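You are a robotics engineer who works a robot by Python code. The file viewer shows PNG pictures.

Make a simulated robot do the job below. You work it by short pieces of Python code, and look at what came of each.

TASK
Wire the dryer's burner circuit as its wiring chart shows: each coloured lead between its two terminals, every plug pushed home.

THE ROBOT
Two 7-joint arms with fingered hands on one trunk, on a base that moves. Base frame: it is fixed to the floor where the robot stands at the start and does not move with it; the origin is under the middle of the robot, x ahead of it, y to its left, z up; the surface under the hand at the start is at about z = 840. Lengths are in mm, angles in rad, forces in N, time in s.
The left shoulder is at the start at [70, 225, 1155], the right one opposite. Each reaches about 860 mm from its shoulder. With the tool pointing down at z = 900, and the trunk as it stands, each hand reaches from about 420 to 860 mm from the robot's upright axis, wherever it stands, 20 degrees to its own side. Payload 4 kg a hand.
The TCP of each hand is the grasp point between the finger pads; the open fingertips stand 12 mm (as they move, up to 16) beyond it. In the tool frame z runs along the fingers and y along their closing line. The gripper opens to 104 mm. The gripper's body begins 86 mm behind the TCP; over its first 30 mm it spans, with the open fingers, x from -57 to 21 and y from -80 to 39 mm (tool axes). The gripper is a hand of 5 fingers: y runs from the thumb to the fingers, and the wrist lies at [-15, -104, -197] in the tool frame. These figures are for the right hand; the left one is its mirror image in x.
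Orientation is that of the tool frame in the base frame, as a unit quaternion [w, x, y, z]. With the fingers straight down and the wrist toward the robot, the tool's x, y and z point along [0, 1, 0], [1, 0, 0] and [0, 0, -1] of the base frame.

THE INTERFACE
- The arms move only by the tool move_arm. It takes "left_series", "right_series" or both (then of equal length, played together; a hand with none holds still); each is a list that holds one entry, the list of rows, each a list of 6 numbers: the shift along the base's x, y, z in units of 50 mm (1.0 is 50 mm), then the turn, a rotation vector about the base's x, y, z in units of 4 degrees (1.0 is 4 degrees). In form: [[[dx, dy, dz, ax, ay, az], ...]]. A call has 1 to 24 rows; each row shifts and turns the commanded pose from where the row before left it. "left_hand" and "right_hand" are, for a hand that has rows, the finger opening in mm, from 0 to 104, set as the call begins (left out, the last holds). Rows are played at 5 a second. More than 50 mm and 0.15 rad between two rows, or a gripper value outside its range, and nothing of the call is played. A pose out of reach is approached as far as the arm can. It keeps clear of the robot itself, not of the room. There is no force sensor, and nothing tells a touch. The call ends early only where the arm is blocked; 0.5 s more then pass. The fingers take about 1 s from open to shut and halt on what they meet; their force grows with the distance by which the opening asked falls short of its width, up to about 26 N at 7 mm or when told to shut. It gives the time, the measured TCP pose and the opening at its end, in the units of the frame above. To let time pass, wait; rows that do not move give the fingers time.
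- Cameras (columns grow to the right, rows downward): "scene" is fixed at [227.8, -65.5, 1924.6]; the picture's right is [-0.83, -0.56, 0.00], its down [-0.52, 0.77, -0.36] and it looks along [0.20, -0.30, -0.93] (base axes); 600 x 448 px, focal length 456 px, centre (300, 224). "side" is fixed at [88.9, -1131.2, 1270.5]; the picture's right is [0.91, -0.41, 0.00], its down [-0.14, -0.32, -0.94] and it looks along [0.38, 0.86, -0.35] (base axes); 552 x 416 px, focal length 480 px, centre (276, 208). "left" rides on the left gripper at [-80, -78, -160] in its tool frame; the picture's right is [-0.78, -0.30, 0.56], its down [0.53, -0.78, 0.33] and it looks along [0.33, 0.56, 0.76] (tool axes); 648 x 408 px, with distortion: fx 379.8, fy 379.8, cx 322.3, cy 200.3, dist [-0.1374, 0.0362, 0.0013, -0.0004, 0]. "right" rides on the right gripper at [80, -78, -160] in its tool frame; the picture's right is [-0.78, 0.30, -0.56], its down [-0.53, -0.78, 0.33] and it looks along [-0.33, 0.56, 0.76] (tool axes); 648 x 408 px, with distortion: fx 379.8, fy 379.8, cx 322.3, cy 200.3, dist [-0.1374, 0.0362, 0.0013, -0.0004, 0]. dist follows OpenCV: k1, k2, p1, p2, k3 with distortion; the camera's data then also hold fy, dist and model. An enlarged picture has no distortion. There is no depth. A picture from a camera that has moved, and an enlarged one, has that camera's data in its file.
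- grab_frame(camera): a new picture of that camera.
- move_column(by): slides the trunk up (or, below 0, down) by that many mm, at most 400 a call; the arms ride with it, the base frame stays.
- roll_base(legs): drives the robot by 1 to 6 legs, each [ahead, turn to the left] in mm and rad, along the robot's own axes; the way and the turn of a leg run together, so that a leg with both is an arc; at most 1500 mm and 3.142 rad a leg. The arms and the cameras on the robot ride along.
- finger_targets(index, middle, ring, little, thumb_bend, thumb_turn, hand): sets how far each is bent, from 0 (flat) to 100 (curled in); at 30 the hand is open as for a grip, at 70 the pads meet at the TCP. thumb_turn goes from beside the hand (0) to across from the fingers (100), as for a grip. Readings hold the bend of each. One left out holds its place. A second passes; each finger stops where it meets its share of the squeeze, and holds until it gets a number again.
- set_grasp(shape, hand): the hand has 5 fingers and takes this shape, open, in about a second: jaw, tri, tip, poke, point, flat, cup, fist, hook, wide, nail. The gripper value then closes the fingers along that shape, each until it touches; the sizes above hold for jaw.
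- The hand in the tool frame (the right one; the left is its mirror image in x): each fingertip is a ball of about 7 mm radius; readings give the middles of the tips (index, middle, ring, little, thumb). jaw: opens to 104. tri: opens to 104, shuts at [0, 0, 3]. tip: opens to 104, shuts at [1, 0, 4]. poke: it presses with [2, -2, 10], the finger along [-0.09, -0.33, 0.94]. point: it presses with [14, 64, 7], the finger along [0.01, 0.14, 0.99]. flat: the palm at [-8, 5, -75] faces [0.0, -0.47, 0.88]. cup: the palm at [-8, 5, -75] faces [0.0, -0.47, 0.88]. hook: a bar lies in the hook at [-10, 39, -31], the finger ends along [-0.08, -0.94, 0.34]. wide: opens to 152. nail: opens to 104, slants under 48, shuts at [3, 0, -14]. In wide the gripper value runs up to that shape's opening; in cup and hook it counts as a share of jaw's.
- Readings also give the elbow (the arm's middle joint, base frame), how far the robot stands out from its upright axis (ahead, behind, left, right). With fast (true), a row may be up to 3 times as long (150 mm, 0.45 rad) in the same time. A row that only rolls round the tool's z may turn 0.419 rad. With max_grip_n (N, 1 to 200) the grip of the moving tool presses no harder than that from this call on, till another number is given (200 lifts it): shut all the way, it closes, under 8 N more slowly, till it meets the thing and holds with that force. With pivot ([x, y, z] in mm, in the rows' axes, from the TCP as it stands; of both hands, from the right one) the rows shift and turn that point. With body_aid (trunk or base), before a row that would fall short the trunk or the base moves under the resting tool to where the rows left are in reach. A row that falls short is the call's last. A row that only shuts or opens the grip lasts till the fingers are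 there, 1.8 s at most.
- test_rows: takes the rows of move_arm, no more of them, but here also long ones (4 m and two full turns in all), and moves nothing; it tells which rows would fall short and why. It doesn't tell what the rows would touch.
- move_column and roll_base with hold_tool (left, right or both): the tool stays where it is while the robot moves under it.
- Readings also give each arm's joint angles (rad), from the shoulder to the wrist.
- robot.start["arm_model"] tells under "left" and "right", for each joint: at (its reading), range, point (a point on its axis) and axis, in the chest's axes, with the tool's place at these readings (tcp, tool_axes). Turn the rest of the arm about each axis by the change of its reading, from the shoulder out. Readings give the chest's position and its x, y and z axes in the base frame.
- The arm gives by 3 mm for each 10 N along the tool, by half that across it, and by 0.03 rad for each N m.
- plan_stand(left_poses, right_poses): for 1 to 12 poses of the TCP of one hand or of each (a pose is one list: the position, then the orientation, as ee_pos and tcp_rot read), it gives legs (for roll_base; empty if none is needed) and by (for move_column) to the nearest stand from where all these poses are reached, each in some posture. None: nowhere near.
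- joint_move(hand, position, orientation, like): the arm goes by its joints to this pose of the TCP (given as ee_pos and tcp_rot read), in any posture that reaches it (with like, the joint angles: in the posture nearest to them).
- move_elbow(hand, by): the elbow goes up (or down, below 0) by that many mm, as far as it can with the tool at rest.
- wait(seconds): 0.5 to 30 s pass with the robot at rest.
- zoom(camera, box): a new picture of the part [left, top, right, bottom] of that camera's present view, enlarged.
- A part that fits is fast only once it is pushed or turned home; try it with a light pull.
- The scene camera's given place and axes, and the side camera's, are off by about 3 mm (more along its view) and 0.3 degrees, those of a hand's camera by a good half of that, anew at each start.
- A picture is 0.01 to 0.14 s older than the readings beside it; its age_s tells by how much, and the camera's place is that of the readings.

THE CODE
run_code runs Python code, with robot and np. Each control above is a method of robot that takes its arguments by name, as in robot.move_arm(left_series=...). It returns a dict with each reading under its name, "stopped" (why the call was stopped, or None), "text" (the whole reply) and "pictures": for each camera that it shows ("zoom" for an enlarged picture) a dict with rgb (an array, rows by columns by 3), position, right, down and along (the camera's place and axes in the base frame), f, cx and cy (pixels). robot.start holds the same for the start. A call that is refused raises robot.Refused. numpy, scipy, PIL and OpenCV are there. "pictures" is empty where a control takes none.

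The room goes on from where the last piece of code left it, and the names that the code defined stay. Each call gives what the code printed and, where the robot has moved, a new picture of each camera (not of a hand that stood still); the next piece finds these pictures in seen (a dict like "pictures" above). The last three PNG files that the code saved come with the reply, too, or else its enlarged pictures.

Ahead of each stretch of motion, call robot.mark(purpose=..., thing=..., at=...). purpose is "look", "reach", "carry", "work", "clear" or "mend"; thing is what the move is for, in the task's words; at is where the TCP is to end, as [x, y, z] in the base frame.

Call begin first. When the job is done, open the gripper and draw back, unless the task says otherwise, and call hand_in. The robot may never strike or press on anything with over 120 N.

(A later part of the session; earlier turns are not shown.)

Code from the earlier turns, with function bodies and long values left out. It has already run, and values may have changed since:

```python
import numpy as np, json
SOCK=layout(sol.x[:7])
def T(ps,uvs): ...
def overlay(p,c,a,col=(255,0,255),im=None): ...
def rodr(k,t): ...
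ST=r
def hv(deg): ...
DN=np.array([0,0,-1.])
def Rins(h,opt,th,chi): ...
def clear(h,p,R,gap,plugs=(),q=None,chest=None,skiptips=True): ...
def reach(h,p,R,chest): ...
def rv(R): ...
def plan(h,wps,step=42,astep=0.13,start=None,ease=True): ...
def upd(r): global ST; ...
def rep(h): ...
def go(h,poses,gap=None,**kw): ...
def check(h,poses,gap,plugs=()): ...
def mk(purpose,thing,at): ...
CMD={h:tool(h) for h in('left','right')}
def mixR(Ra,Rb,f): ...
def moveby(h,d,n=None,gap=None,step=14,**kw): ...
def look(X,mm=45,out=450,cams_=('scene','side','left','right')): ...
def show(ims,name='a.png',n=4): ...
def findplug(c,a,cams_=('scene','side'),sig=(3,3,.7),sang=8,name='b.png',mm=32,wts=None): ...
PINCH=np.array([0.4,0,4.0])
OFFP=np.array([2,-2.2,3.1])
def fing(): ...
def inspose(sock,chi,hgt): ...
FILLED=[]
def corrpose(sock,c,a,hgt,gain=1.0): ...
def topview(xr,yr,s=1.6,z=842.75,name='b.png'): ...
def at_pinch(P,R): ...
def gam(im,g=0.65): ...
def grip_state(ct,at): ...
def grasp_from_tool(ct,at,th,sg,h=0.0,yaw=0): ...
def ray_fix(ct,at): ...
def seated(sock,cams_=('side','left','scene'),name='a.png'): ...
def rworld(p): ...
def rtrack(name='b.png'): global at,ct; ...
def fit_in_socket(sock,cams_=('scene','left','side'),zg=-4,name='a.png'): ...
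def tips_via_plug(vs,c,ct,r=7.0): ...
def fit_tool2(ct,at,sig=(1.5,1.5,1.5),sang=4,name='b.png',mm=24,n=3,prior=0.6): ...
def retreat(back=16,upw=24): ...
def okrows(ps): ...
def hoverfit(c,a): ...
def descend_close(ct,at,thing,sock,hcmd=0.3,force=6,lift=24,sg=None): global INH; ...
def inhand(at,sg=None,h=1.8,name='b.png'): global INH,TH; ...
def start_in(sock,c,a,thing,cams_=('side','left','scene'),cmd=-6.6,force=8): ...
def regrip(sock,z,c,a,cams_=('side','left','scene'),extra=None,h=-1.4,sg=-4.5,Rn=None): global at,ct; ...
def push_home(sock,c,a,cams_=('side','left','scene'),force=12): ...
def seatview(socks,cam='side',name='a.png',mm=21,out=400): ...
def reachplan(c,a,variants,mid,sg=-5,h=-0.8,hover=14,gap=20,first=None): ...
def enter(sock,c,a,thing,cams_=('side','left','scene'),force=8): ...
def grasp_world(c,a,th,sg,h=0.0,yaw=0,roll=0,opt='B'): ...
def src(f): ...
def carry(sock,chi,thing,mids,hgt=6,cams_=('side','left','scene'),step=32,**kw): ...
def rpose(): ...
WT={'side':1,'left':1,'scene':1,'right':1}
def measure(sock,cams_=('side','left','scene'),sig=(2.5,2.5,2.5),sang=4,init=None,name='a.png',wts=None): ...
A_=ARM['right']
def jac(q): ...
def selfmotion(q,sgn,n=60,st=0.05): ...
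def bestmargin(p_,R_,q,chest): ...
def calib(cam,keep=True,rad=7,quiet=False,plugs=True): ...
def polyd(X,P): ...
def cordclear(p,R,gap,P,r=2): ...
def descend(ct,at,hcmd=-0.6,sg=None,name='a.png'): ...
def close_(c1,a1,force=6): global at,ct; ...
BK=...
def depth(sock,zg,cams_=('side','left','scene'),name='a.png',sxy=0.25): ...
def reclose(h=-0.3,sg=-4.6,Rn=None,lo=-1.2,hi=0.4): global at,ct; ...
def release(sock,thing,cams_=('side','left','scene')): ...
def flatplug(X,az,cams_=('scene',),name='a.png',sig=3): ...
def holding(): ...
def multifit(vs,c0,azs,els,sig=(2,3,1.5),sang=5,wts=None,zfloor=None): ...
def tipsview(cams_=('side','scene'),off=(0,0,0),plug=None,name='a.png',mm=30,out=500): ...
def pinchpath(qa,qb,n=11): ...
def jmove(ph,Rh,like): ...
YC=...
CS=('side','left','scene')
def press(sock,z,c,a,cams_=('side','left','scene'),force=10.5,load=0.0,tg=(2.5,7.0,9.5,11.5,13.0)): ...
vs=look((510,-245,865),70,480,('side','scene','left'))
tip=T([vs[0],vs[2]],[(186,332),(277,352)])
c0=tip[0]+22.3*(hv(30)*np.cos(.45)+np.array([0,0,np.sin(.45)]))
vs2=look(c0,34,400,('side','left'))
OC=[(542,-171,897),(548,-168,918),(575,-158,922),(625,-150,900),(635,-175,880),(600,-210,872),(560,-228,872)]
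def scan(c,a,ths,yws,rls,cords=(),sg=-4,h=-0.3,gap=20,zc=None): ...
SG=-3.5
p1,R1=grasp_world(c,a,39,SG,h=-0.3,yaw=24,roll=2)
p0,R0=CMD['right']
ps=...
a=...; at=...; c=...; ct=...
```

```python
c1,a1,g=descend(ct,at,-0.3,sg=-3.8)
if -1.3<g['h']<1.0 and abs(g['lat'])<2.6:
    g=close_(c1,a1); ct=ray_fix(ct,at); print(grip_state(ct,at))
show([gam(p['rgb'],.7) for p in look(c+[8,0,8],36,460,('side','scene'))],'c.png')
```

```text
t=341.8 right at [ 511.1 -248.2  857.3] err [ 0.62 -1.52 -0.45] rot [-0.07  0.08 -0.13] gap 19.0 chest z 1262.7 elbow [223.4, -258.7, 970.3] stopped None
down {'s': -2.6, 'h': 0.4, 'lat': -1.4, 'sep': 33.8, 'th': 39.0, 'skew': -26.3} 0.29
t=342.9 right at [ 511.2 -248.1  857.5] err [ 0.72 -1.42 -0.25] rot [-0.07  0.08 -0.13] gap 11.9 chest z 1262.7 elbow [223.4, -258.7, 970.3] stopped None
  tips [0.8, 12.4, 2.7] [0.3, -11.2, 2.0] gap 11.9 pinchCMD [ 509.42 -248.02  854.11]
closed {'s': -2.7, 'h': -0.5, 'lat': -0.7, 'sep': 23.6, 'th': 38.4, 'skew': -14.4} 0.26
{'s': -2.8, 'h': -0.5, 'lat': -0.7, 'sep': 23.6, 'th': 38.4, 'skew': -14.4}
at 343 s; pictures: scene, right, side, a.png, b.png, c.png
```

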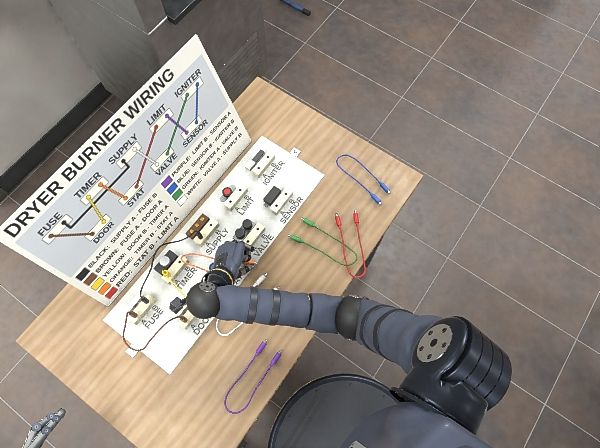

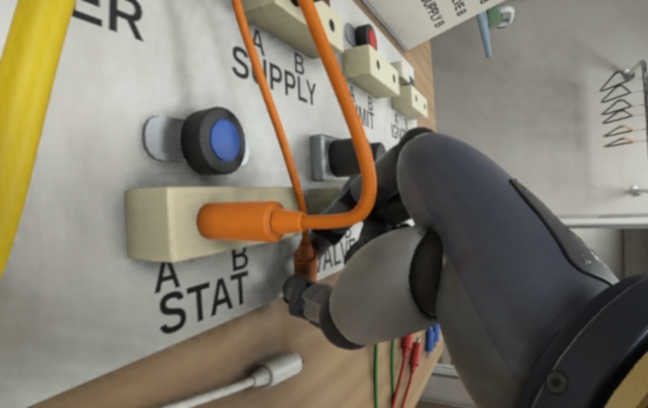

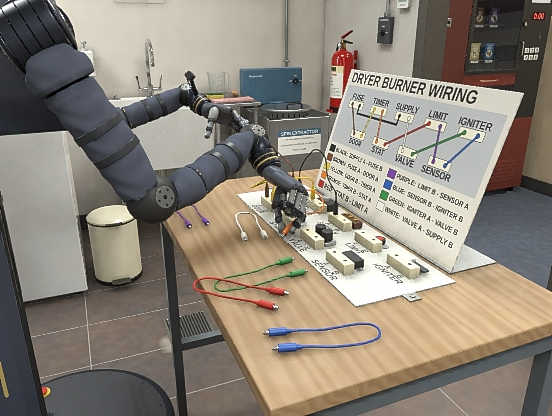

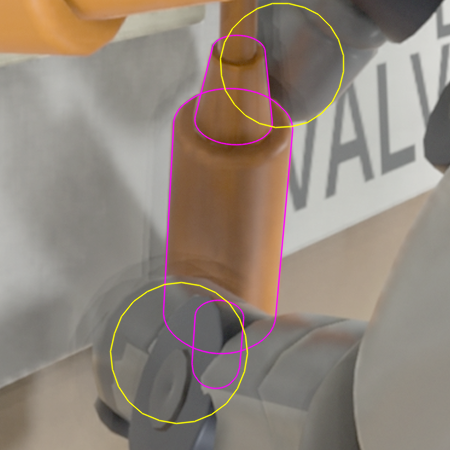

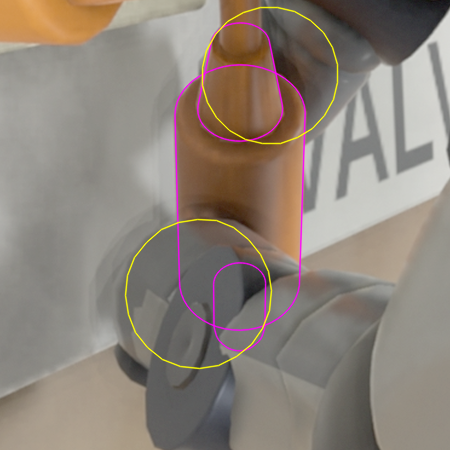

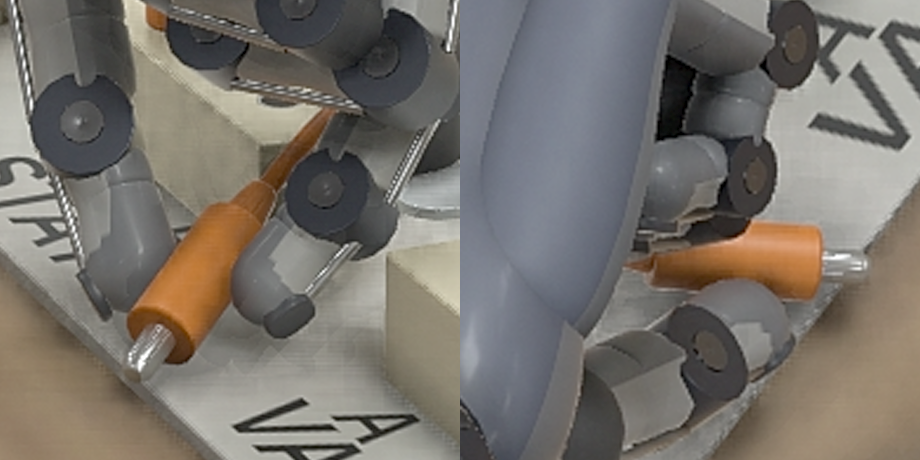

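```python
mk('carry','orange lead plug',SOCK['TIMER B']+[0,0,30])
moveby('right',[-3,0,24],3); fing()
ct,at,s_=fit_tool2(ct,at,(1,1,1),4,mm=22); ct=ray_fix(ct,at); g=grip_state(ct,at); print(g,s_); INH=(ct,at); TH=g['th']
ch=np.array(ST['chest position'])
def scanins(sock,chis,cords):
    for chi in chis:
        pe,Re=inspose(sock,chi,-9.5); pe=pe-[0,0,3]; b=reach('right',pe,Re,ch); cl=clear('right',pe-OFFP,Re,22,FILLED)
        print(chi,None if b is None else round(b[0],2),'blk',cl['blocks'],'plg',cl['plugs'],'chart',cl['chart'],[min(cordclear(pe-OFFP+[0,0,dz],Re,22,P) for dz in(0,25)) for P in cords])
scanins('TIMER B',(0,15,25,35,45,55),(BK,YC,OC[:3]))
```

```text
t=344.0 right at [ 508.3 -246.3  881.1] err [ 0.82  0.38 -0.65] rot [ 0.06  0.14 -0.05] gap 11.2 chest z 1262.7 elbow [226.6, -261.5, 974.0] stopped None
  tips [1.6, 12.6, 3.8] [0.5, -11.8, 3.1] gap 11.2 pinchCMD [ 506.42 -248.02  878.11]
{'s': -2.7, 'h': -1.6, 'lat': -0.8, 'sep': 24.4, 'th': 41.3, 'skew': -15.3} 0.24984009749244585
0 0.31 blk (4.6, 13) plg (-0.9, 4) chart (74.1, 3) [(18.0, 2), (-14.4, 5), (-17.0, 16)]
15 0.42 blk (5.5, 13) plg (5.3, 16) chart (71.0, 0) [(10.9, 2), (-10.9, 18), (-15.7, 16)]
25 0.48 blk (7.6, 13) plg (7.3, 16) chart (68.5, 0) [(7.8, 2), (2.2, 5), (-9.0, 16)]
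35 0.53 blk (11.1, 12) plg (11.2, 18) chart (66.2, 0) [(5.4, 2), (11.7, 5), (-2.4, 5)]
45 0.57 blk (14.4, 12) plg (7.2, 18) chart (63.3, 1) [(2.3, 2), (19.2, 3), (-13.2, 5)]
55 0.62 blk (13.8, 13) plg (1.9, 14) chart (60.3, 1) [(-1.0, 2), (22.2, 3), (-11.7, 5)]
at 344 s; pictures: scene, right, side, b.png
```

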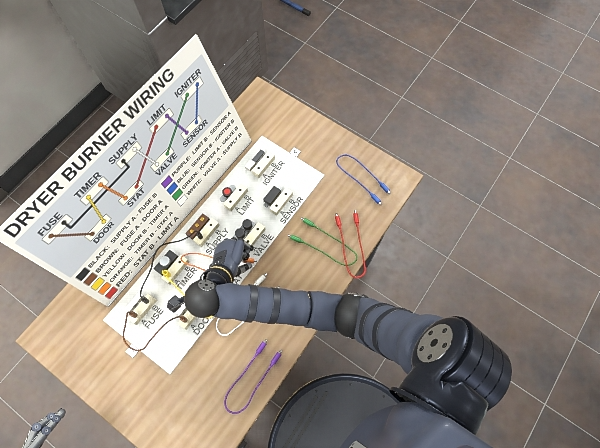

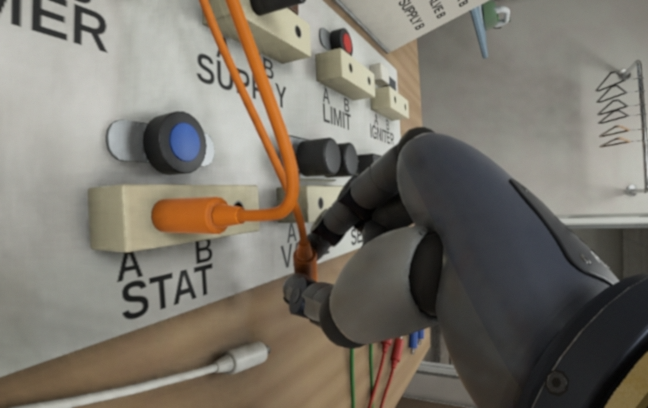

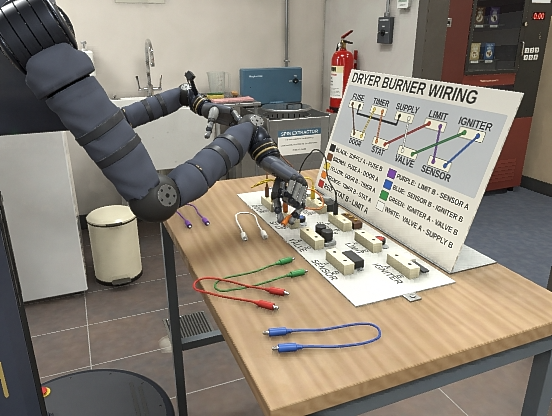

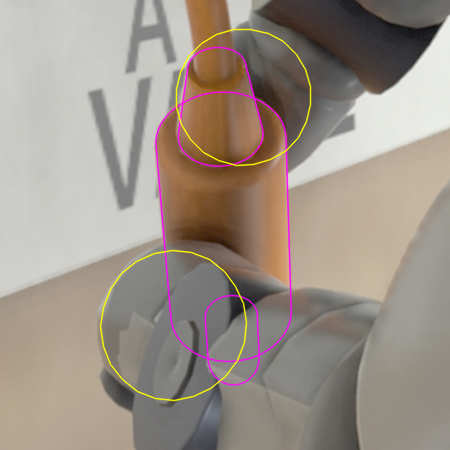

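```python
SKIP=['TIMER B']; WT['side']=0.3
r_=carry('TIMER B',38,'orange lead plug',[((515,-250,922),.3),((572,-218,950),.75),((622,-172,935),1.)],step=26,cams_=CS)
if r_ is not None:
    c,a=r_; ct,at,s_=fit_tool2(ct,at,(.8,.8,.8),4,mm=22); print(grip_state(ct,at),s_,ST['right_joint angles'])
    show([gam(p['rgb'],.7) for p in look((630,-160,920),110,460,('side','scene','left'))],'c.png')
```

```text
at home {'table': (41.1, 13), 'chart': (65.6, 0), 'blocks': (18.6, 12), 'plugs': (14.2, 11)}
(16, 0.04, {'table': (47.0, 1, 0), 'chart': (71.2, 1, 15), 'blocks': (23.4, 1, 0), 'plugs': (17.0, 3, 15)})
t=347.5 right at [ 645.7 -157.4  898.5] err [ 1.42 -0.3  -0.42] rot [-0.21 -0.07 -0.13] gap 9.0 chest z 1262.7 elbow [181.4, -289.9, 957.8] stopped None
  tips [1.4, 11.2, 3.8] [0.5, -11.8, 3.1] gap 9.0 pinchCMD [ 647.04 -155.86  896.28]
calib left [ 0.02  0.34  0.16  0.03 -0.04 -0.  ] {'VALVE A': 0.0, 'VALVE B': 0.0, 'FUSE A*': 0.2, 'DOOR A*': 0.2, 'FUSE B*': 0.3, 'TIMER A*': 0.9, 'STAT A*': 0.2}
tip-socket [ 5.   -2.34  5.33] lean deg (tip toward x,y) [ 4.79 -3.03] score 0.16
{'s': -2.5, 'h': -1.5, 'lat': -0.3, 'sep': 23.0, 'th': 41.0, 'skew': -12.9} 0.26587412996463217 [0.3, 0.225, -0.532, 1.634, -0.552, -1.033, 1.78]
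at 348 s; pictures: scene, right, side, a.png, b.png, c.png
```

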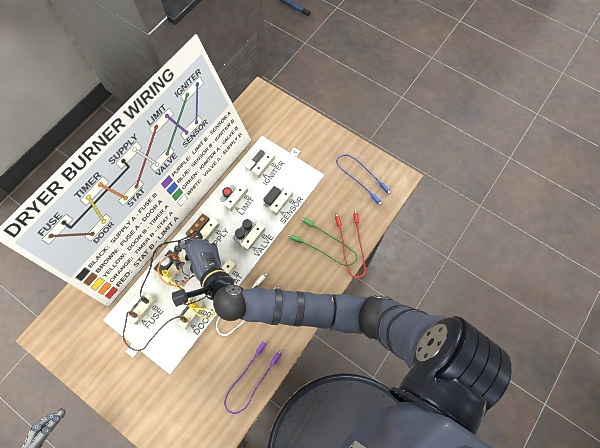

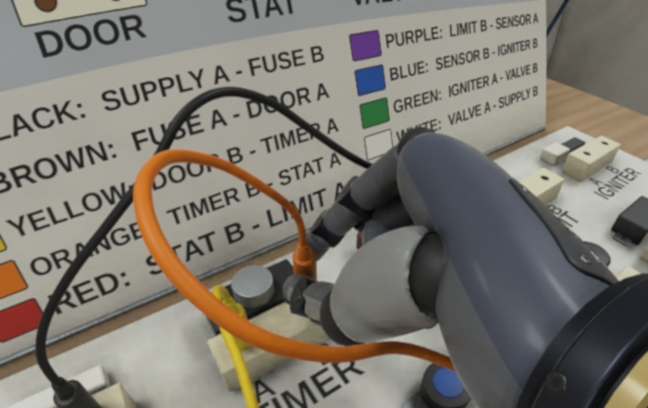

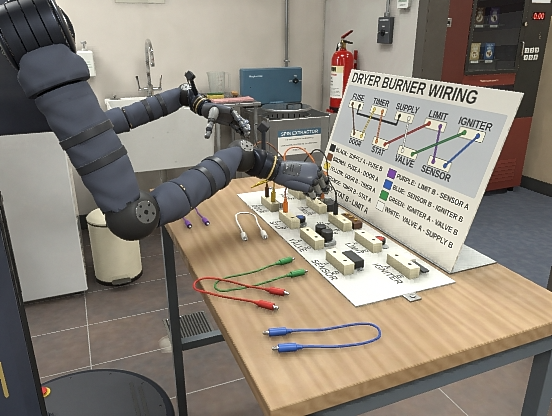

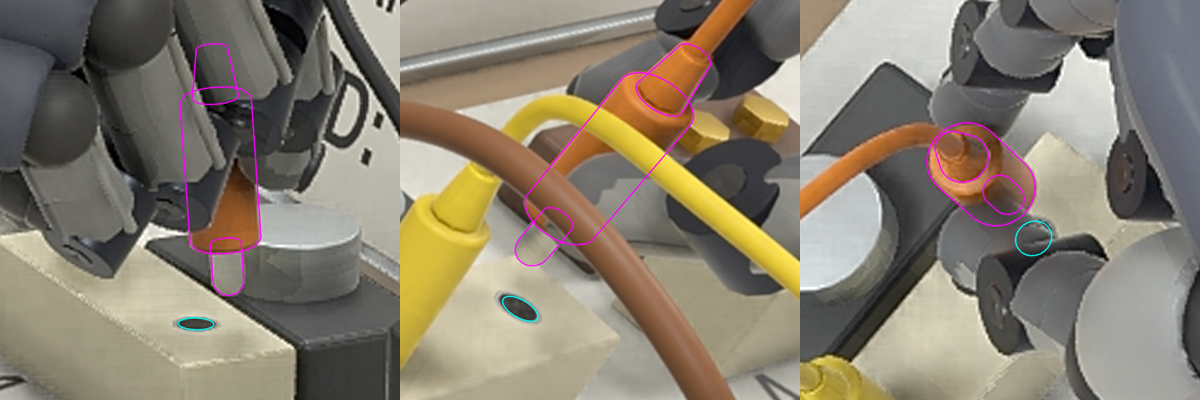

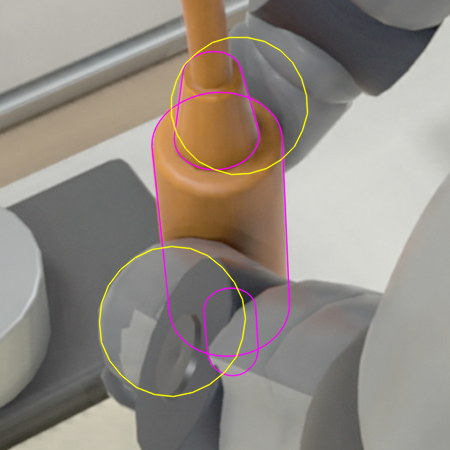

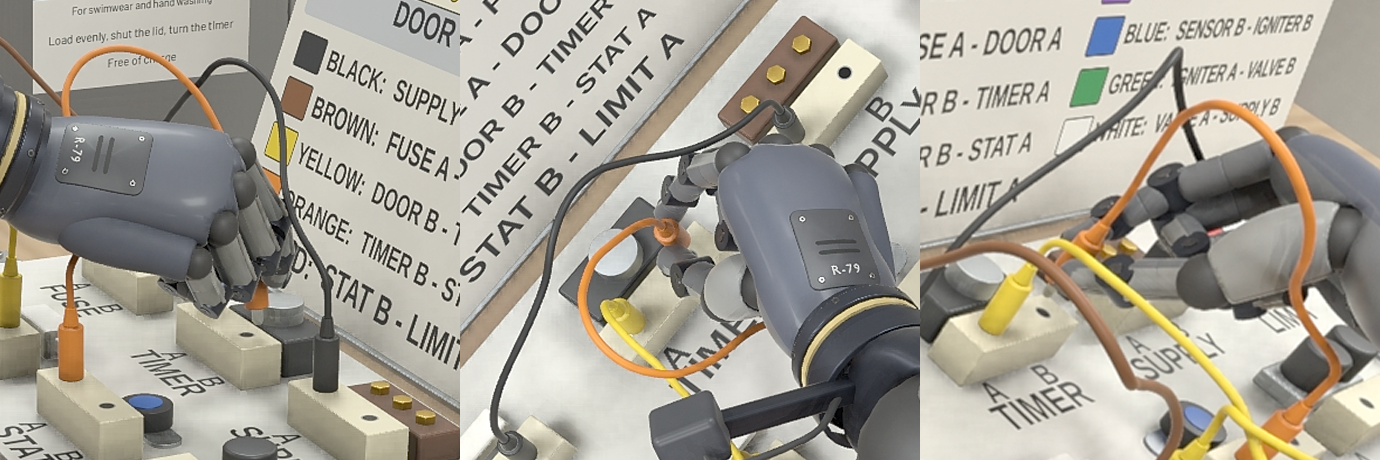

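```python
def start_in(sock,c,a,thing,cams_=('side','left','scene'),cmd=-7.2,force=7.5):
    p,R=corrpose(sock,c,a,1.5); p3,R3=corrpose(sock,c,a,-1.6)
    mk('work',thing,p3+[0,0,-8])
    n=2 if np.degrees(np.linalg.norm(a[:2]))>4 or np.linalg.norm(p-CMD['right'][0])>6 else 1
    p0,R0=CMD['right']
    go('right',[(p0+(p-p0)*(i+1)/n,mixR(R0,R,(i+1)/n)) for i in range(n)]+[(p3,R3)])
    c1,a1=measure(sock,cams_,sig=(1,1,.8),sang=1.5,init=(SOCK[sock]+[0,0,21.4],DN)); e=(c1+a1*22.3-SOCK[sock])
    if np.linalg.norm(e[:2])>1.5 or e[2]>0.1: print('NOT IN'); return None
    moveby('right',np.r_[np.clip(a1[:2]*20,-1,1),cmd+1.6],2,gap=0,max_grip_n=force); fing()
    z,c,a=depth(sock,-3.5,cams_); rtrack(); print(grip_state(ct,at)); return z,c,a
r_=start_in('TIMER B',c,a,'orange lead plug',CS)
```

```text
t=348.6 right at [ 640.  -155.   892.5] err [-1.59  1.23 -0.03] rot [ 0.21  0.07 -0.09] gap 9.0 chest z 1262.8 elbow [187.3, -287.6, 957.5] stopped None
tip-socket [ 0.22  0.26 -0.6 ] lean deg (tip toward x,y) [ 3.35 -1.41] score 0.17
t=349.5 right at [ 641.6 -155.9  890.3] err [-0.99  0.82  3.37] rot [0.17 0.02 0.05] gap 8.0 chest z 1262.9 elbow [187.3, -287.6, 957.5] stopped None
  tips [1.4, 11.2, 3.8] [-0.1, -11.3, 2.6] gap 8.0 pinchCMD [ 645.13 -155.33  884.14]
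depth: tip-socket [ 0.29  0.24 -2.03] lean [ 0.06 -1.4 ] score 0.15
  in-hand shift [0.72 0.31 0.2 ] turn 1.6 th 41.8 score 0.26
{'s': -2.1, 'h': -0.4, 'lat': -0.2, 'sep': 22.6, 'th': 41.8, 'skew': -11.6}
at 350 s; pictures: scene, right, side, a.png, b.png
```

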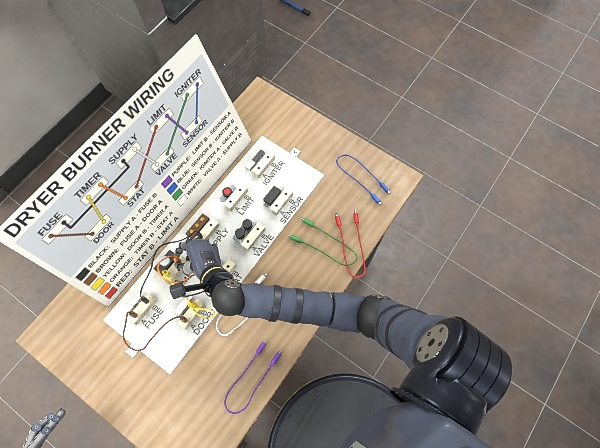

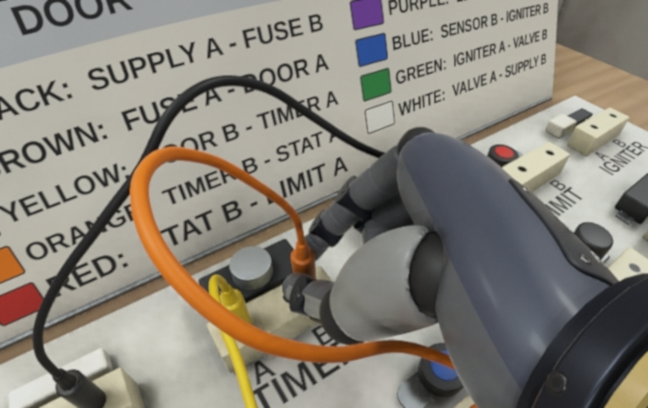

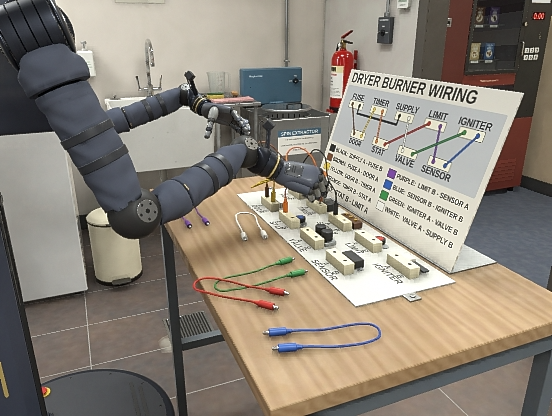

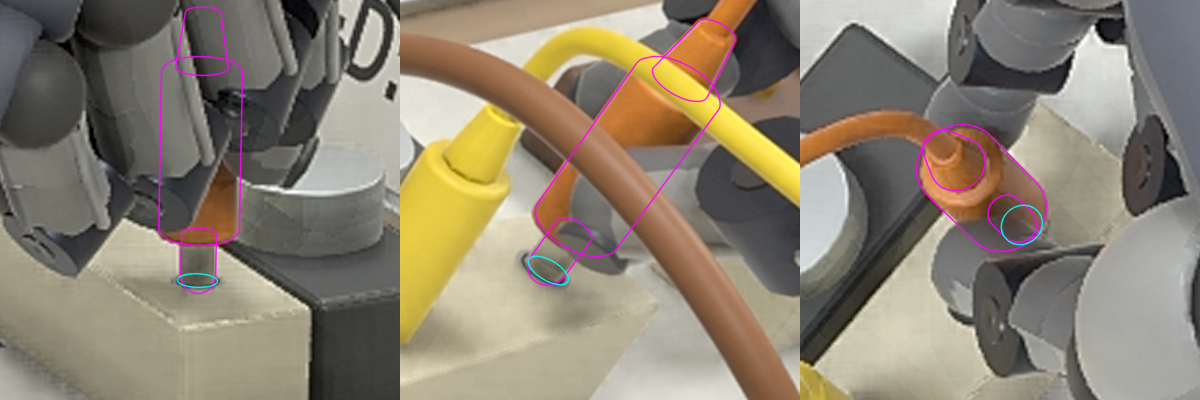

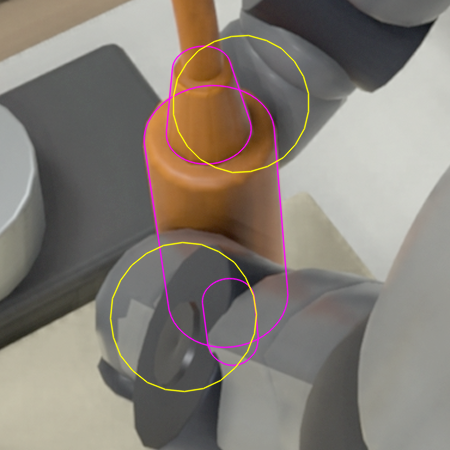

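```python
zz=press('TIMER B',*r_,CS,load=4.2)
```

```text
t=350.2 right at [ 642.7 -157.4  886.8] err [ 0.08 -0.12  5.69] rot [ 0.29 -0.17 -0.06] gap 7.9 chest z 1262.9 elbow [185.8, -286.1, 959.8] stopped None
depth: tip-socket [ 0.08  0.22 -6.36] lean [-2.68  1.48] score 0.11
  in-hand shift [ 0.9   1.02 -0.05] turn 1.6 th 40.9 score 0.26
  overtravel 2.5 sep 20.8 dx 0.7
t=351.0 right at [ 642.2 -157.   883.7] err [ 0.14 -0.03  7.09] rot [ 0.27 -0.45 -0.07] gap 8.7 chest z 1262.9 elbow [186.7, -287.2, 960.0] stopped None
depth: tip-socket [ 0.28  0.18 -7.26] lean [1.15 0.04] score 0.08
  in-hand shift [1.06 0.84 0.09] turn 1.5 th 41.9 score 0.26
  overtravel 7.0 sep 21.2 dx -0.6
t=351.7 right at [ 642.1 -154.7  878.5] err [-0.2   2.26  4.39] rot [ 0.23 -0.35 -0.06] gap 8.8 chest z 1262.8 elbow [185.0, -285.6, 958.6] stopped None
depth: tip-socket [-0.15 -0.16 -6.76] lean [-0.87 -2.04] score 0.08
  in-hand shift [-0.25  0.05 -0.14] turn 1.5 th 43.5 score 0.25
  overtravel 9.5 sep 20.9 dx -0.8
t=352.2 right at [ 641.  -155.8  880.4] err [-1.12  1.59  8.29] rot [ 0.43 -0.38  0.11] gap 8.5 chest z 1262.6 elbow [182.5, -286.5, 958.7] stopped None
depth: tip-socket [-0.07 -0.08 -7.31] lean [ 0.5 -0.4] score 0.09
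  in-hand shift [ 0.2  -0.1   0.14] turn 1.5 th 42.3 score 0.24
  overtravel 11.5 sep 20.4 dx -1.7
t=352.9 right at [ 640.7 -157.3  879. ] err [-1.52  0.18  8.39] rot [ 0.27 -0.6   0.07] gap 8.5 chest z 1262.6 elbow [185.9, -286.1, 954.4] stopped None
depth: tip-socket [ -0.68   0.03 -11.46] lean [-4.65  0.66] score 0.1
  in-hand shift [ 0.34  0.63 -0.14] turn 0.8 th 42.1 score 0.24
  overtravel 13.0 sep 20.4 dx -1.7
t=353.9 right at [ 642.  -157.4  881.6] err [-0.22  0.08 -2.74] rot [ 0.33  0.49 -0.14] gap 7.3 chest z 1262.3 elbow [186.1, -285.4, 958.2] stopped None
  tips [1.3, 11.1, 4.1] [0.4, -10.4, 3.3] gap 7.3 pinchCMD [ 644.76 -156.09  881.54]
depth: tip-socket [ -0.13  -0.34 -10.03] lean [-0.57 -0.84] score 0.13
after pull -10.03
at 354 s; pictures: scene, right, side, b.png, a.png
```

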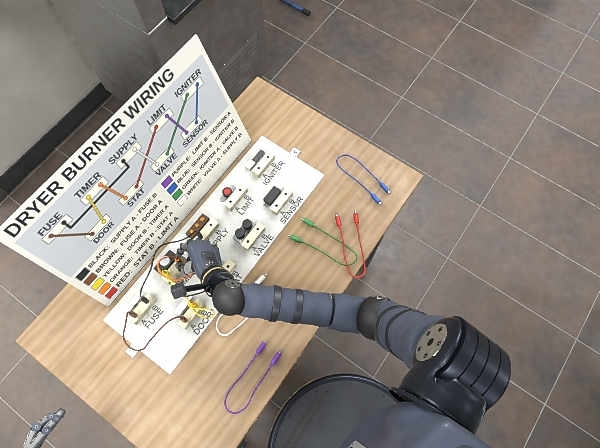

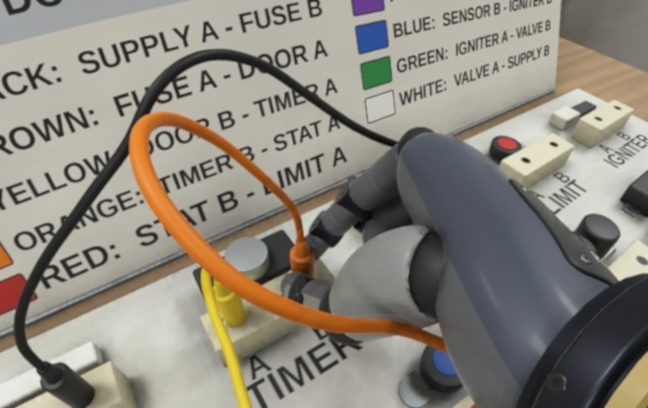

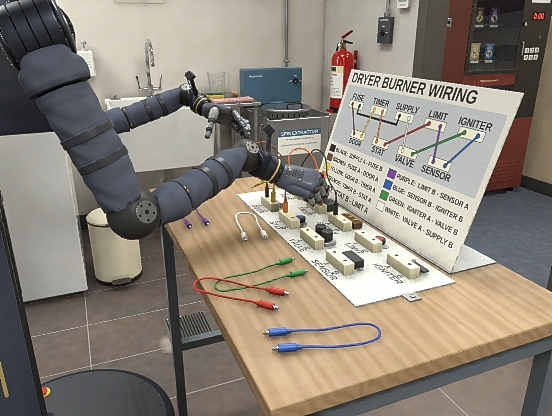

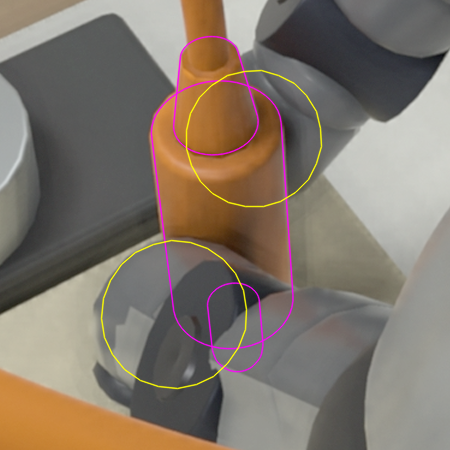

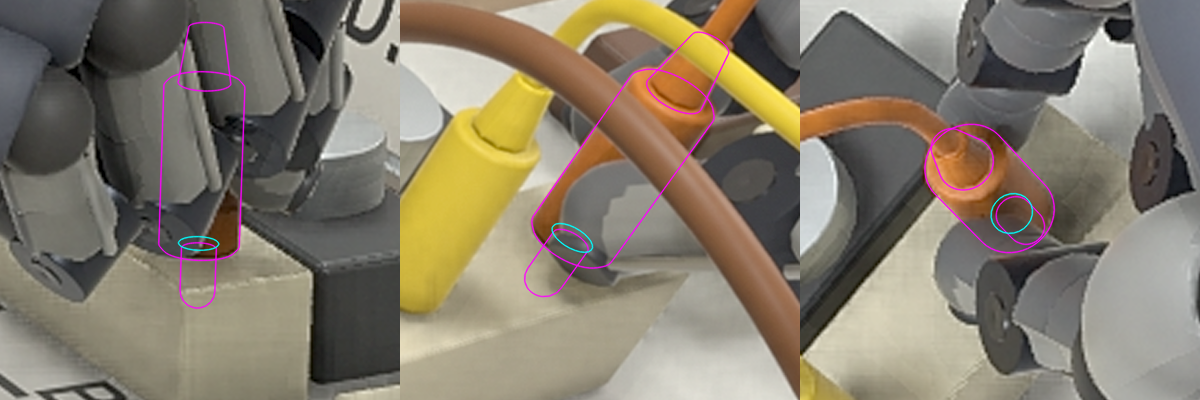

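```python
print(release('TIMER B','orange lead plug',CS),FILLED); SKIP=[]
show(seatview(['TIMER B'],'side',mm=18,out=500)+seatview(['TIMER B'],'left',mm=18,out=500),'b.png')
topview((270,540),(-680,60),s=1.7,name='c.png')
```

```text
t=355.4 right at [ 643.  -157.   884.3] err [ 0.78  0.48 -0.04] rot [0.23 0.2  0.05] gap 22.5 chest z 1263.9 elbow [186.1, -285.4, 958.2] stopped None
depth: tip-socket [ -0.08  -0.14 -10.22] lean [-1.74 -0.12] score 0.14
-10.217528369008505 ['FUSE A', 'DOOR A', 'SUPPLY A', 'FUSE B', 'DOOR B', 'TIMER A', 'STAT A', 'TIMER B']
at 355 s; pictures: scene, right, side, a.png, b.png, c.png
```

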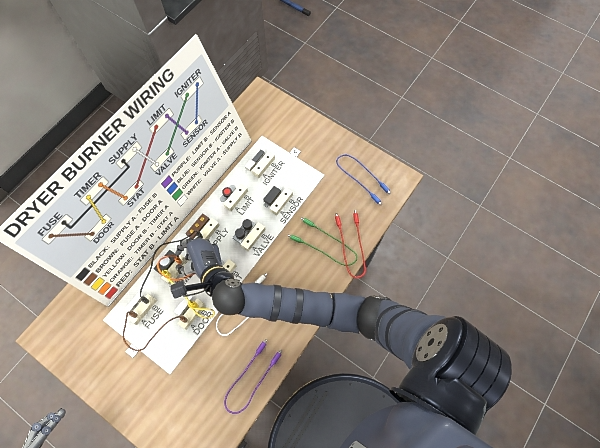

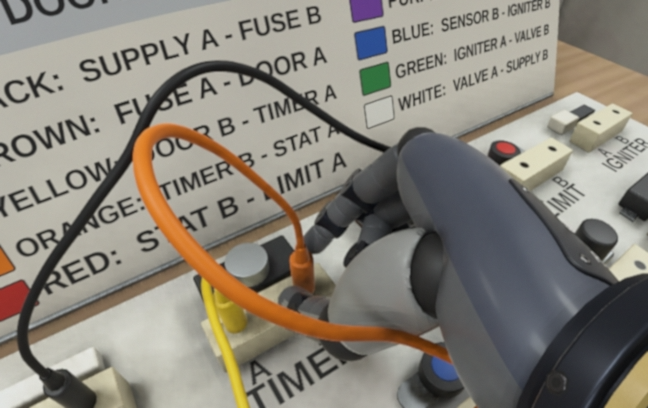

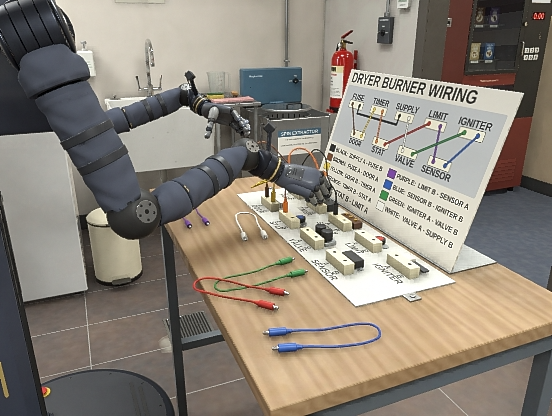

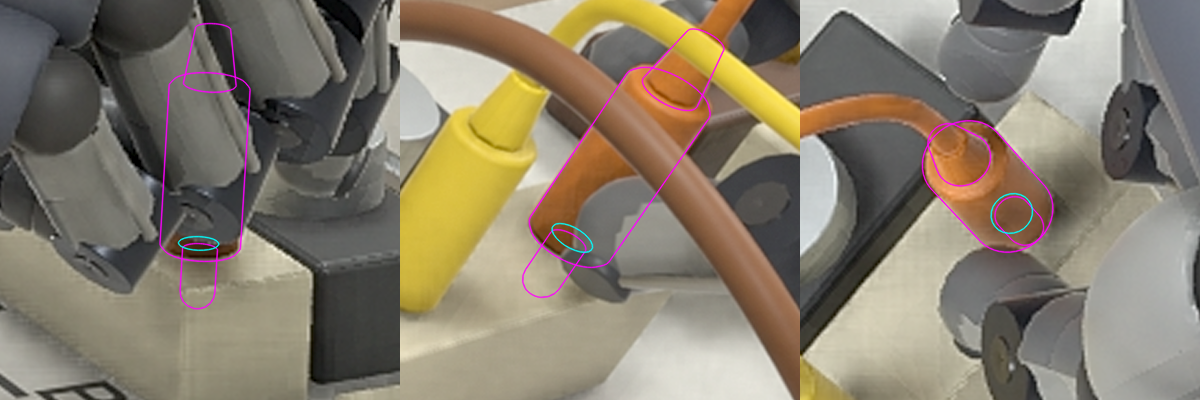

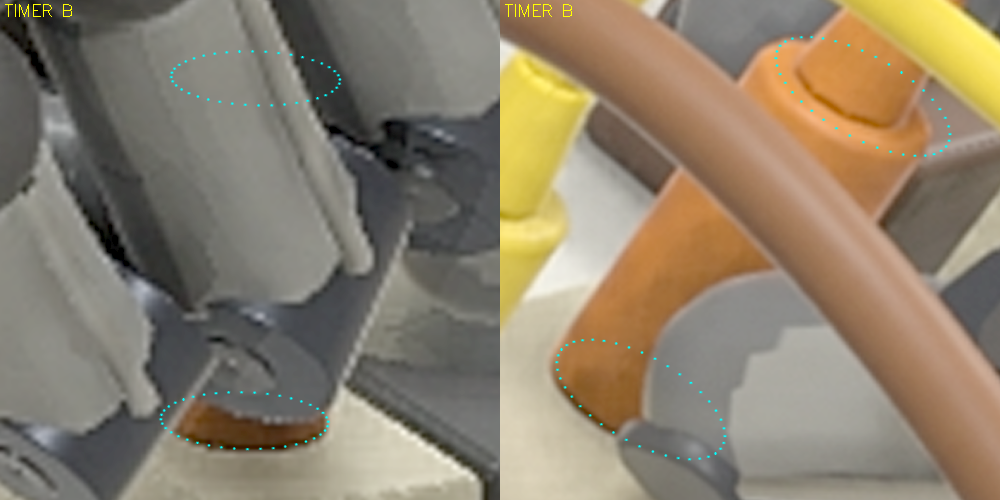

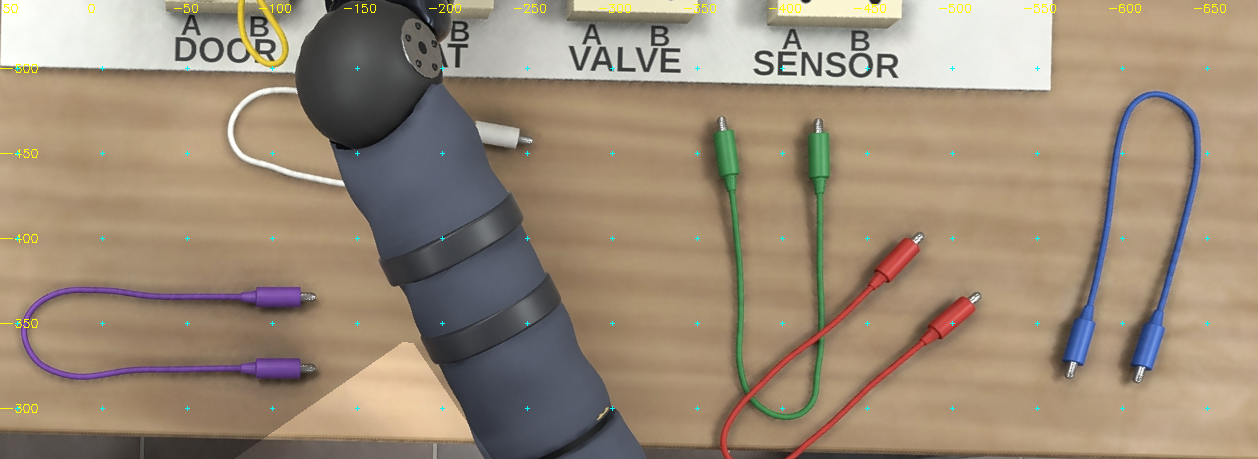

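```python
r1=findplug(np.array([387,-467.2,842.75]),hv(-44),sig=(1.5,1.5,.6),sang=3,name='a.png')
r2=findplug(np.array([352.3,-500.4,842.75]),hv(-52),sig=(1.5,1.5,.6),sang=3,name=None)
G1=[(430,-370,838.8),(380,-375,838.8),(315,-377,838.8),(295,-400,838.8),(315,-421,838.8),(425,-422,838.8)]
scan(*r1,(34,37),(-10,0,10),(1.5,),(G1,),sg=-4.5,h=1.0)
p1,R1=grasp_world(*r1,35,-4.5,h=1.0,roll=1.5); print(reach('right',p1,R1,ch))
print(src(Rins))
```

```text
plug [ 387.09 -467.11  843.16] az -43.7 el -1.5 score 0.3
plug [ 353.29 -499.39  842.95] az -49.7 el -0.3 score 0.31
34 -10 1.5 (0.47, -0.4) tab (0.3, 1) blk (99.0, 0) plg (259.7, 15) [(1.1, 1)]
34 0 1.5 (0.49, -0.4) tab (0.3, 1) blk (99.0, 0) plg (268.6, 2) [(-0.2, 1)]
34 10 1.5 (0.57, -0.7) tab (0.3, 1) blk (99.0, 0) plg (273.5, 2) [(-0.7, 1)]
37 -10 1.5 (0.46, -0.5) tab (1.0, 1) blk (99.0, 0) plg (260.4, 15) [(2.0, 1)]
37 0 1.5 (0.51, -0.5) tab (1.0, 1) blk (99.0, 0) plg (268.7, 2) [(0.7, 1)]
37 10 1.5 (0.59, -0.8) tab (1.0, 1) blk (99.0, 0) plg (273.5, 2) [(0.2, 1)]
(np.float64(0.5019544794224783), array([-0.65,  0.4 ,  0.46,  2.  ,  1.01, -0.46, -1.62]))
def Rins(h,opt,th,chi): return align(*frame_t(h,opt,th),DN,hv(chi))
at 355 s; pictures: a.png
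```

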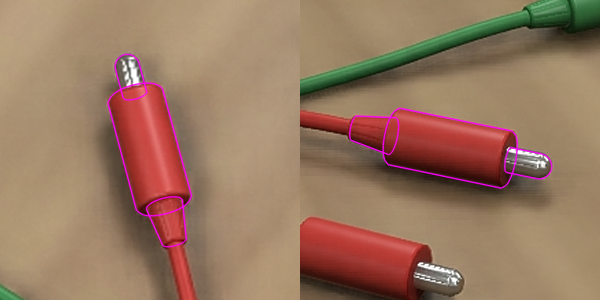

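```python
c,a=r1; SG=-4.5; p1,R1=grasp_world(c,a,36,SG,h=1.0,yaw=-6,roll=2); p0,R0=CMD['right']; P0=p0+R0@PINCH
print(np.degrees(np.linalg.norm(rv(R1@R0.T))))
wps=[at_pinch(P0+[-14,-13,16],R0)+(14,),at_pinch((595,-208,935),R0)+(26,),at_pinch((520,-330,950),mixR(R0,R1,.4)),(p1+[10,12,48],mixR(R0,R1,.95)),(p1+[0,0,16],R1,14)]
ps=plan('right',wps,step=40,astep=0.14)
print(check('right',ps+[(p1,R1)],20,FILLED),min(cordclear(p-OFFP,R,22,BK) for p,R in ps))
if okrows(ps[:23]) :
    mk('reach','red lead plug',p1); go('right',ps,gap=20); fing(); print(ST['right_joint angles'])
    ct,at=hoverfit(c,a); tipsview(plug=(c,a))
```

```text
115.13937640843005
(24, 0.3, {'table': (4.1, 1, 23), 'chart': (70.8, 1, 0), 'blocks': (20.8, 13, 0), 'plugs': (1.3, 3, 0)}) (5.9, 2)
t=360.4 right at [ 384.9 -462.   866.5] err [0.07 1.65 0.44] rot [ 0.08  0.11 -0.07] gap 17.6 chest z 1264.1 elbow [79.5, -556.1, 1246.8] stopped None
  tips [0.5, 17.0, 4.1] [-0.5, -17.9, 2.5] gap 17.6 pinchCMD [ 386.79 -465.83  863.31]
[-0.581, 1.567, -0.511, 2.079, -0.88, -0.831, 1.246]
{'s': -4.0, 'h': 18.9, 'lat': -0.3, 'sep': 35.0, 'th': 36.5, 'skew': 5.8} 0.34 offset [-0.87  0.06 -1.2 ]
at 360 s; pictures: scene, right, side, b.png, a.png
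```

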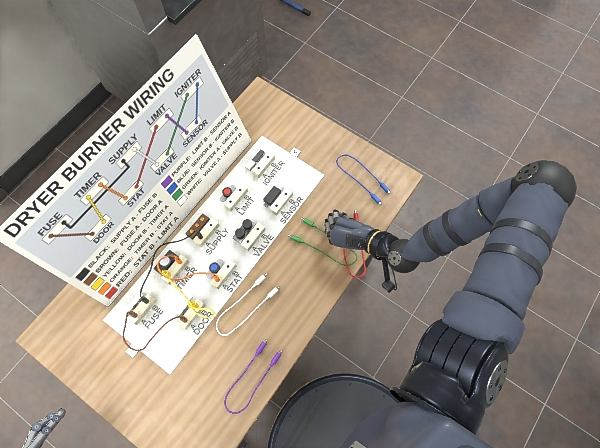

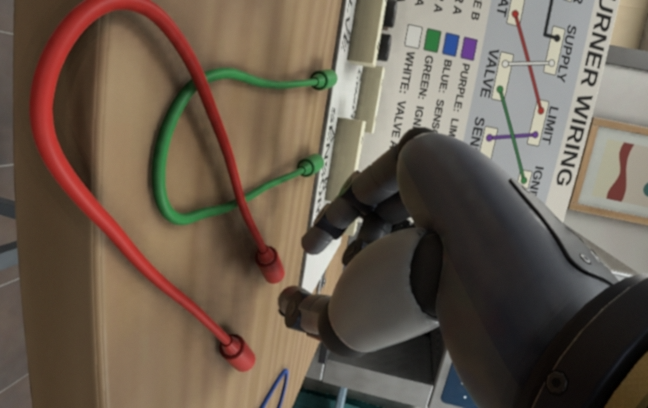

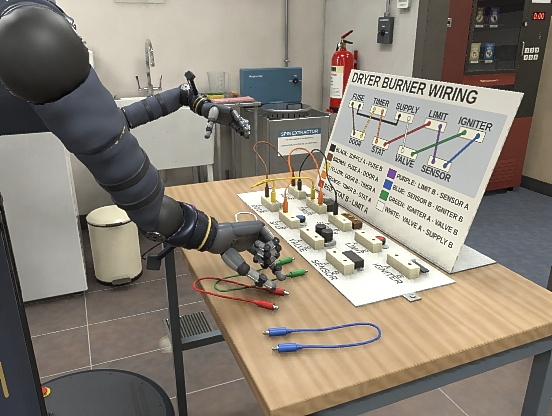

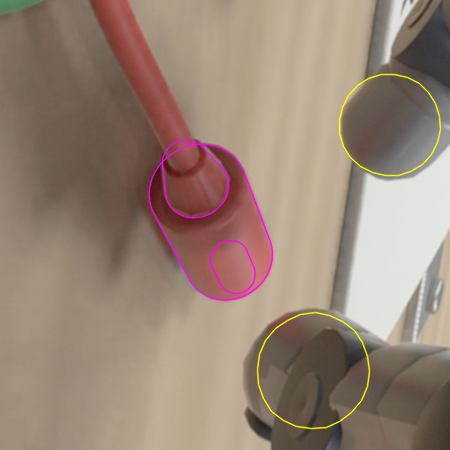

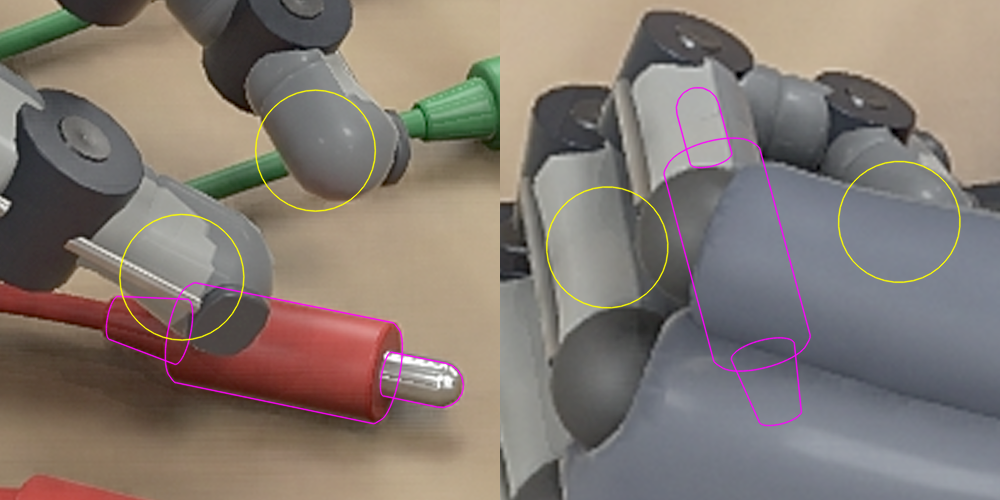

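```python
ch=np.array(ST['chest position'])
def geo_circle(q,sgn,n=40,st=0.05):
    q=np.array(q,float); t0,R0_,ps,_=A_.fk(q); S_=ps[1]; W=t0+R0_@np.array([-15,-104,-197.]); u=(W-S_)/np.linalg.norm(W-S_)
    for i in range(1,n):
        E=S_+rodr(u,sgn*st*i)@(ps[3]-S_); v=(E-S_)/np.linalg.norm(E-S_)
        yield i,(E+ch).round(),round(float(np.arctan2(v[0],-v[2])),2),round(float(np.arcsin(-v[1])),2)
for sg in(1,-1): print([x for x in geo_circle(ST['right_joint angles'],sg,30) if x[0]%4==1])
for q,e,m in selfmotion(ST['right_joint angles'],-1,110)[3::10]: print(np.round(q,2),(e+ch).round(),round(m,2))
```

```text
[(1, array([  67., -555., 1239.]), -0.12, 1.49), (5, array([  23., -548., 1211.]), -0.73, 1.35), (9, array([ -17., -533., 1179.]), -0.8, 1.19), (13, array([ -50., -510., 1145.]), -0.79, 1.03), (17, array([ -75., -479., 1110.]), -0.76, 0.87), (21, array([ -91., -443., 1075.]), -0.71, 0.72), (25, array([ -98., -402., 1041.]), -0.65, 0.56), (29, array([ -95., -359., 1011.]), -0.58, 0.42)]
[(1, array([  91., -555., 1251.]), 1.01, 1.5), (5, array([ 139., -549., 1272.]), 1.68, 1.36), (9, array([ 188., -534., 1286.]), 1.75, 1.2), (13, array([ 235., -511., 1294.]), 1.75, 1.04), (17, array([ 279., -481., 1294.]), 1.71, 0.88), (21, array([ 317., -445., 1287.]), 1.66, 0.72), (25, array([ 348., -404., 1274.]), 1.61, 0.57), (29, array([ 372., -361., 1255.]), 1.54, 0.42)]
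[-0.72  1.57 -0.37  2.08 -0.88 -0.83  1.24] [  78. -556. 1245.] 0.43
[-1.04  1.52 -0.02  2.08 -0.88 -0.79  1.2 ] [  65. -555. 1238.] 0.11
[-0.98  1.25  0.1   2.08 -0.79 -0.58  0.89] [  -5. -539. 1190.] 0.17
[-0.91  1.03  0.18  2.08 -0.59 -0.43  0.53] [ -48. -511. 1147.] 0.24
[-0.86  0.88  0.23  2.08 -0.32 -0.36  0.15] [ -72. -484. 1115.] 0.3
[-0.81  0.76  0.28  2.08 -0.03 -0.34 -0.23] [ -86. -458. 1089.] 0.34
[-0.76  0.65  0.33  2.08  0.26 -0.35 -0.62] [ -95. -430. 1064.] 0.39
[-0.7   0.51  0.39  2.08  0.54 -0.41 -1.  ] [ -99. -394. 1036.] 0.43
[-0.61  0.33  0.48  2.08  0.76 -0.54 -1.36] [ -92. -342. 1001.] 0.43
[-0.47  0.11  0.62  2.08  0.87 -0.74 -1.68] [ -63. -273.  965.] 0.43
[-0.28 -0.11  0.82  2.08  0.87 -0.98 -1.95] [  -6. -204.  943.] 0.29
at 360 s; pictures: none, as the robot has not moved
```

```python
r=robot.move_elbow(hand='right',by=-140); upd(r); print(r['stopped'],ST['right_joint angles']); rep('right')
ct,at=hoverfit(c,a)
```

```text
None [-0.841, 0.846, 0.246, 2.077, -0.23, -0.346, 0.031]
t=362.8 right at [ 385.3 -463.1  867.3] err [0.47 0.55 1.24] rot [ 0.15  0.02 -0.07] gap 17.6 chest z 1264.0 elbow [-76.7, -475.7, 1105.9] stopped None
{'s': -4.1, 'h': 19.7, 'lat': -0.5, 'sep': 35.0, 'th': 36.2, 'skew': 6.3} 0.32 offset [-1.03 -0.05 -1.97]
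at 363 s; pictures: scene, side, b.png
```

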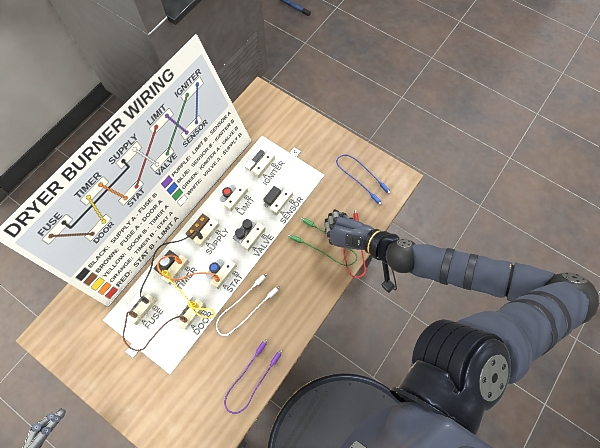

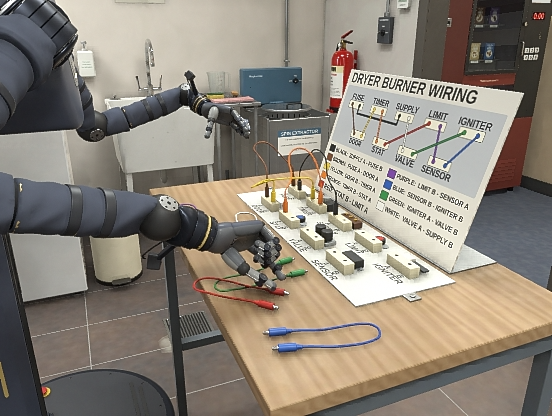

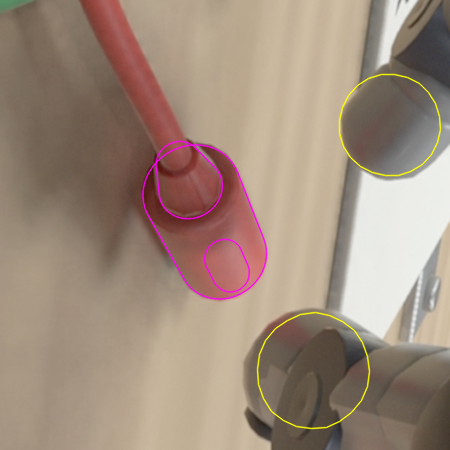

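```python
c1,a1,g=descend(ct,at,-0.5,sg=-5.3)
print(ST['right_fingertips'][0],ST['right_fingertips'][4])
if g['h']<1.9 and abs(g['lat'])<2.6:
    g=close_(c1,a1); ct=ray_fix(ct,at); print(grip_state(ct,at))
show([gam(p['rgb'],.7) for p in look(c+[0,0,5],30,460,('side',))],'c.png')
```

```text
t=364.0 right at [ 383.1 -462.3  850.6] err [-0.11  0.8   4.03] rot [ 0.02 -0.03 -0.09] gap 19.9 chest z 1264.0 elbow [-80.1, -465.6, 1094.8] stopped None
down {'s': -4.8, 'h': 0.9, 'lat': -0.0, 'sep': 35.0, 'th': 36.4, 'skew': 6.0} 0.33
[0.5, 17.0, 4.1] [-1.7, -17.9, 2.7]
t=364.9 right at [ 384.3 -460.4  848.3] err [1.09 2.7  1.73] rot [ 0.   -0.43  0.11] gap 1.2 chest z 1263.2 elbow [-83.5, -463.6, 1089.9] stopped None
  tips [-0.7, 12.8, 4.6] [-1.4, -11.3, 3.6] gap 1.2 pinchCMD [ 385.18 -465.28  843.82]
closed {'s': -3.3, 'h': 1.4, 'lat': 1.1, 'sep': 24.1, 'th': 35.9, 'skew': 5.6} 0.22
{'s': -2.0, 'h': 1.2, 'lat': 0.5, 'sep': 24.1, 'th': 35.9, 'skew': 5.6}
at 365 s; pictures: scene, right, side, a.png, b.png, c.png
```

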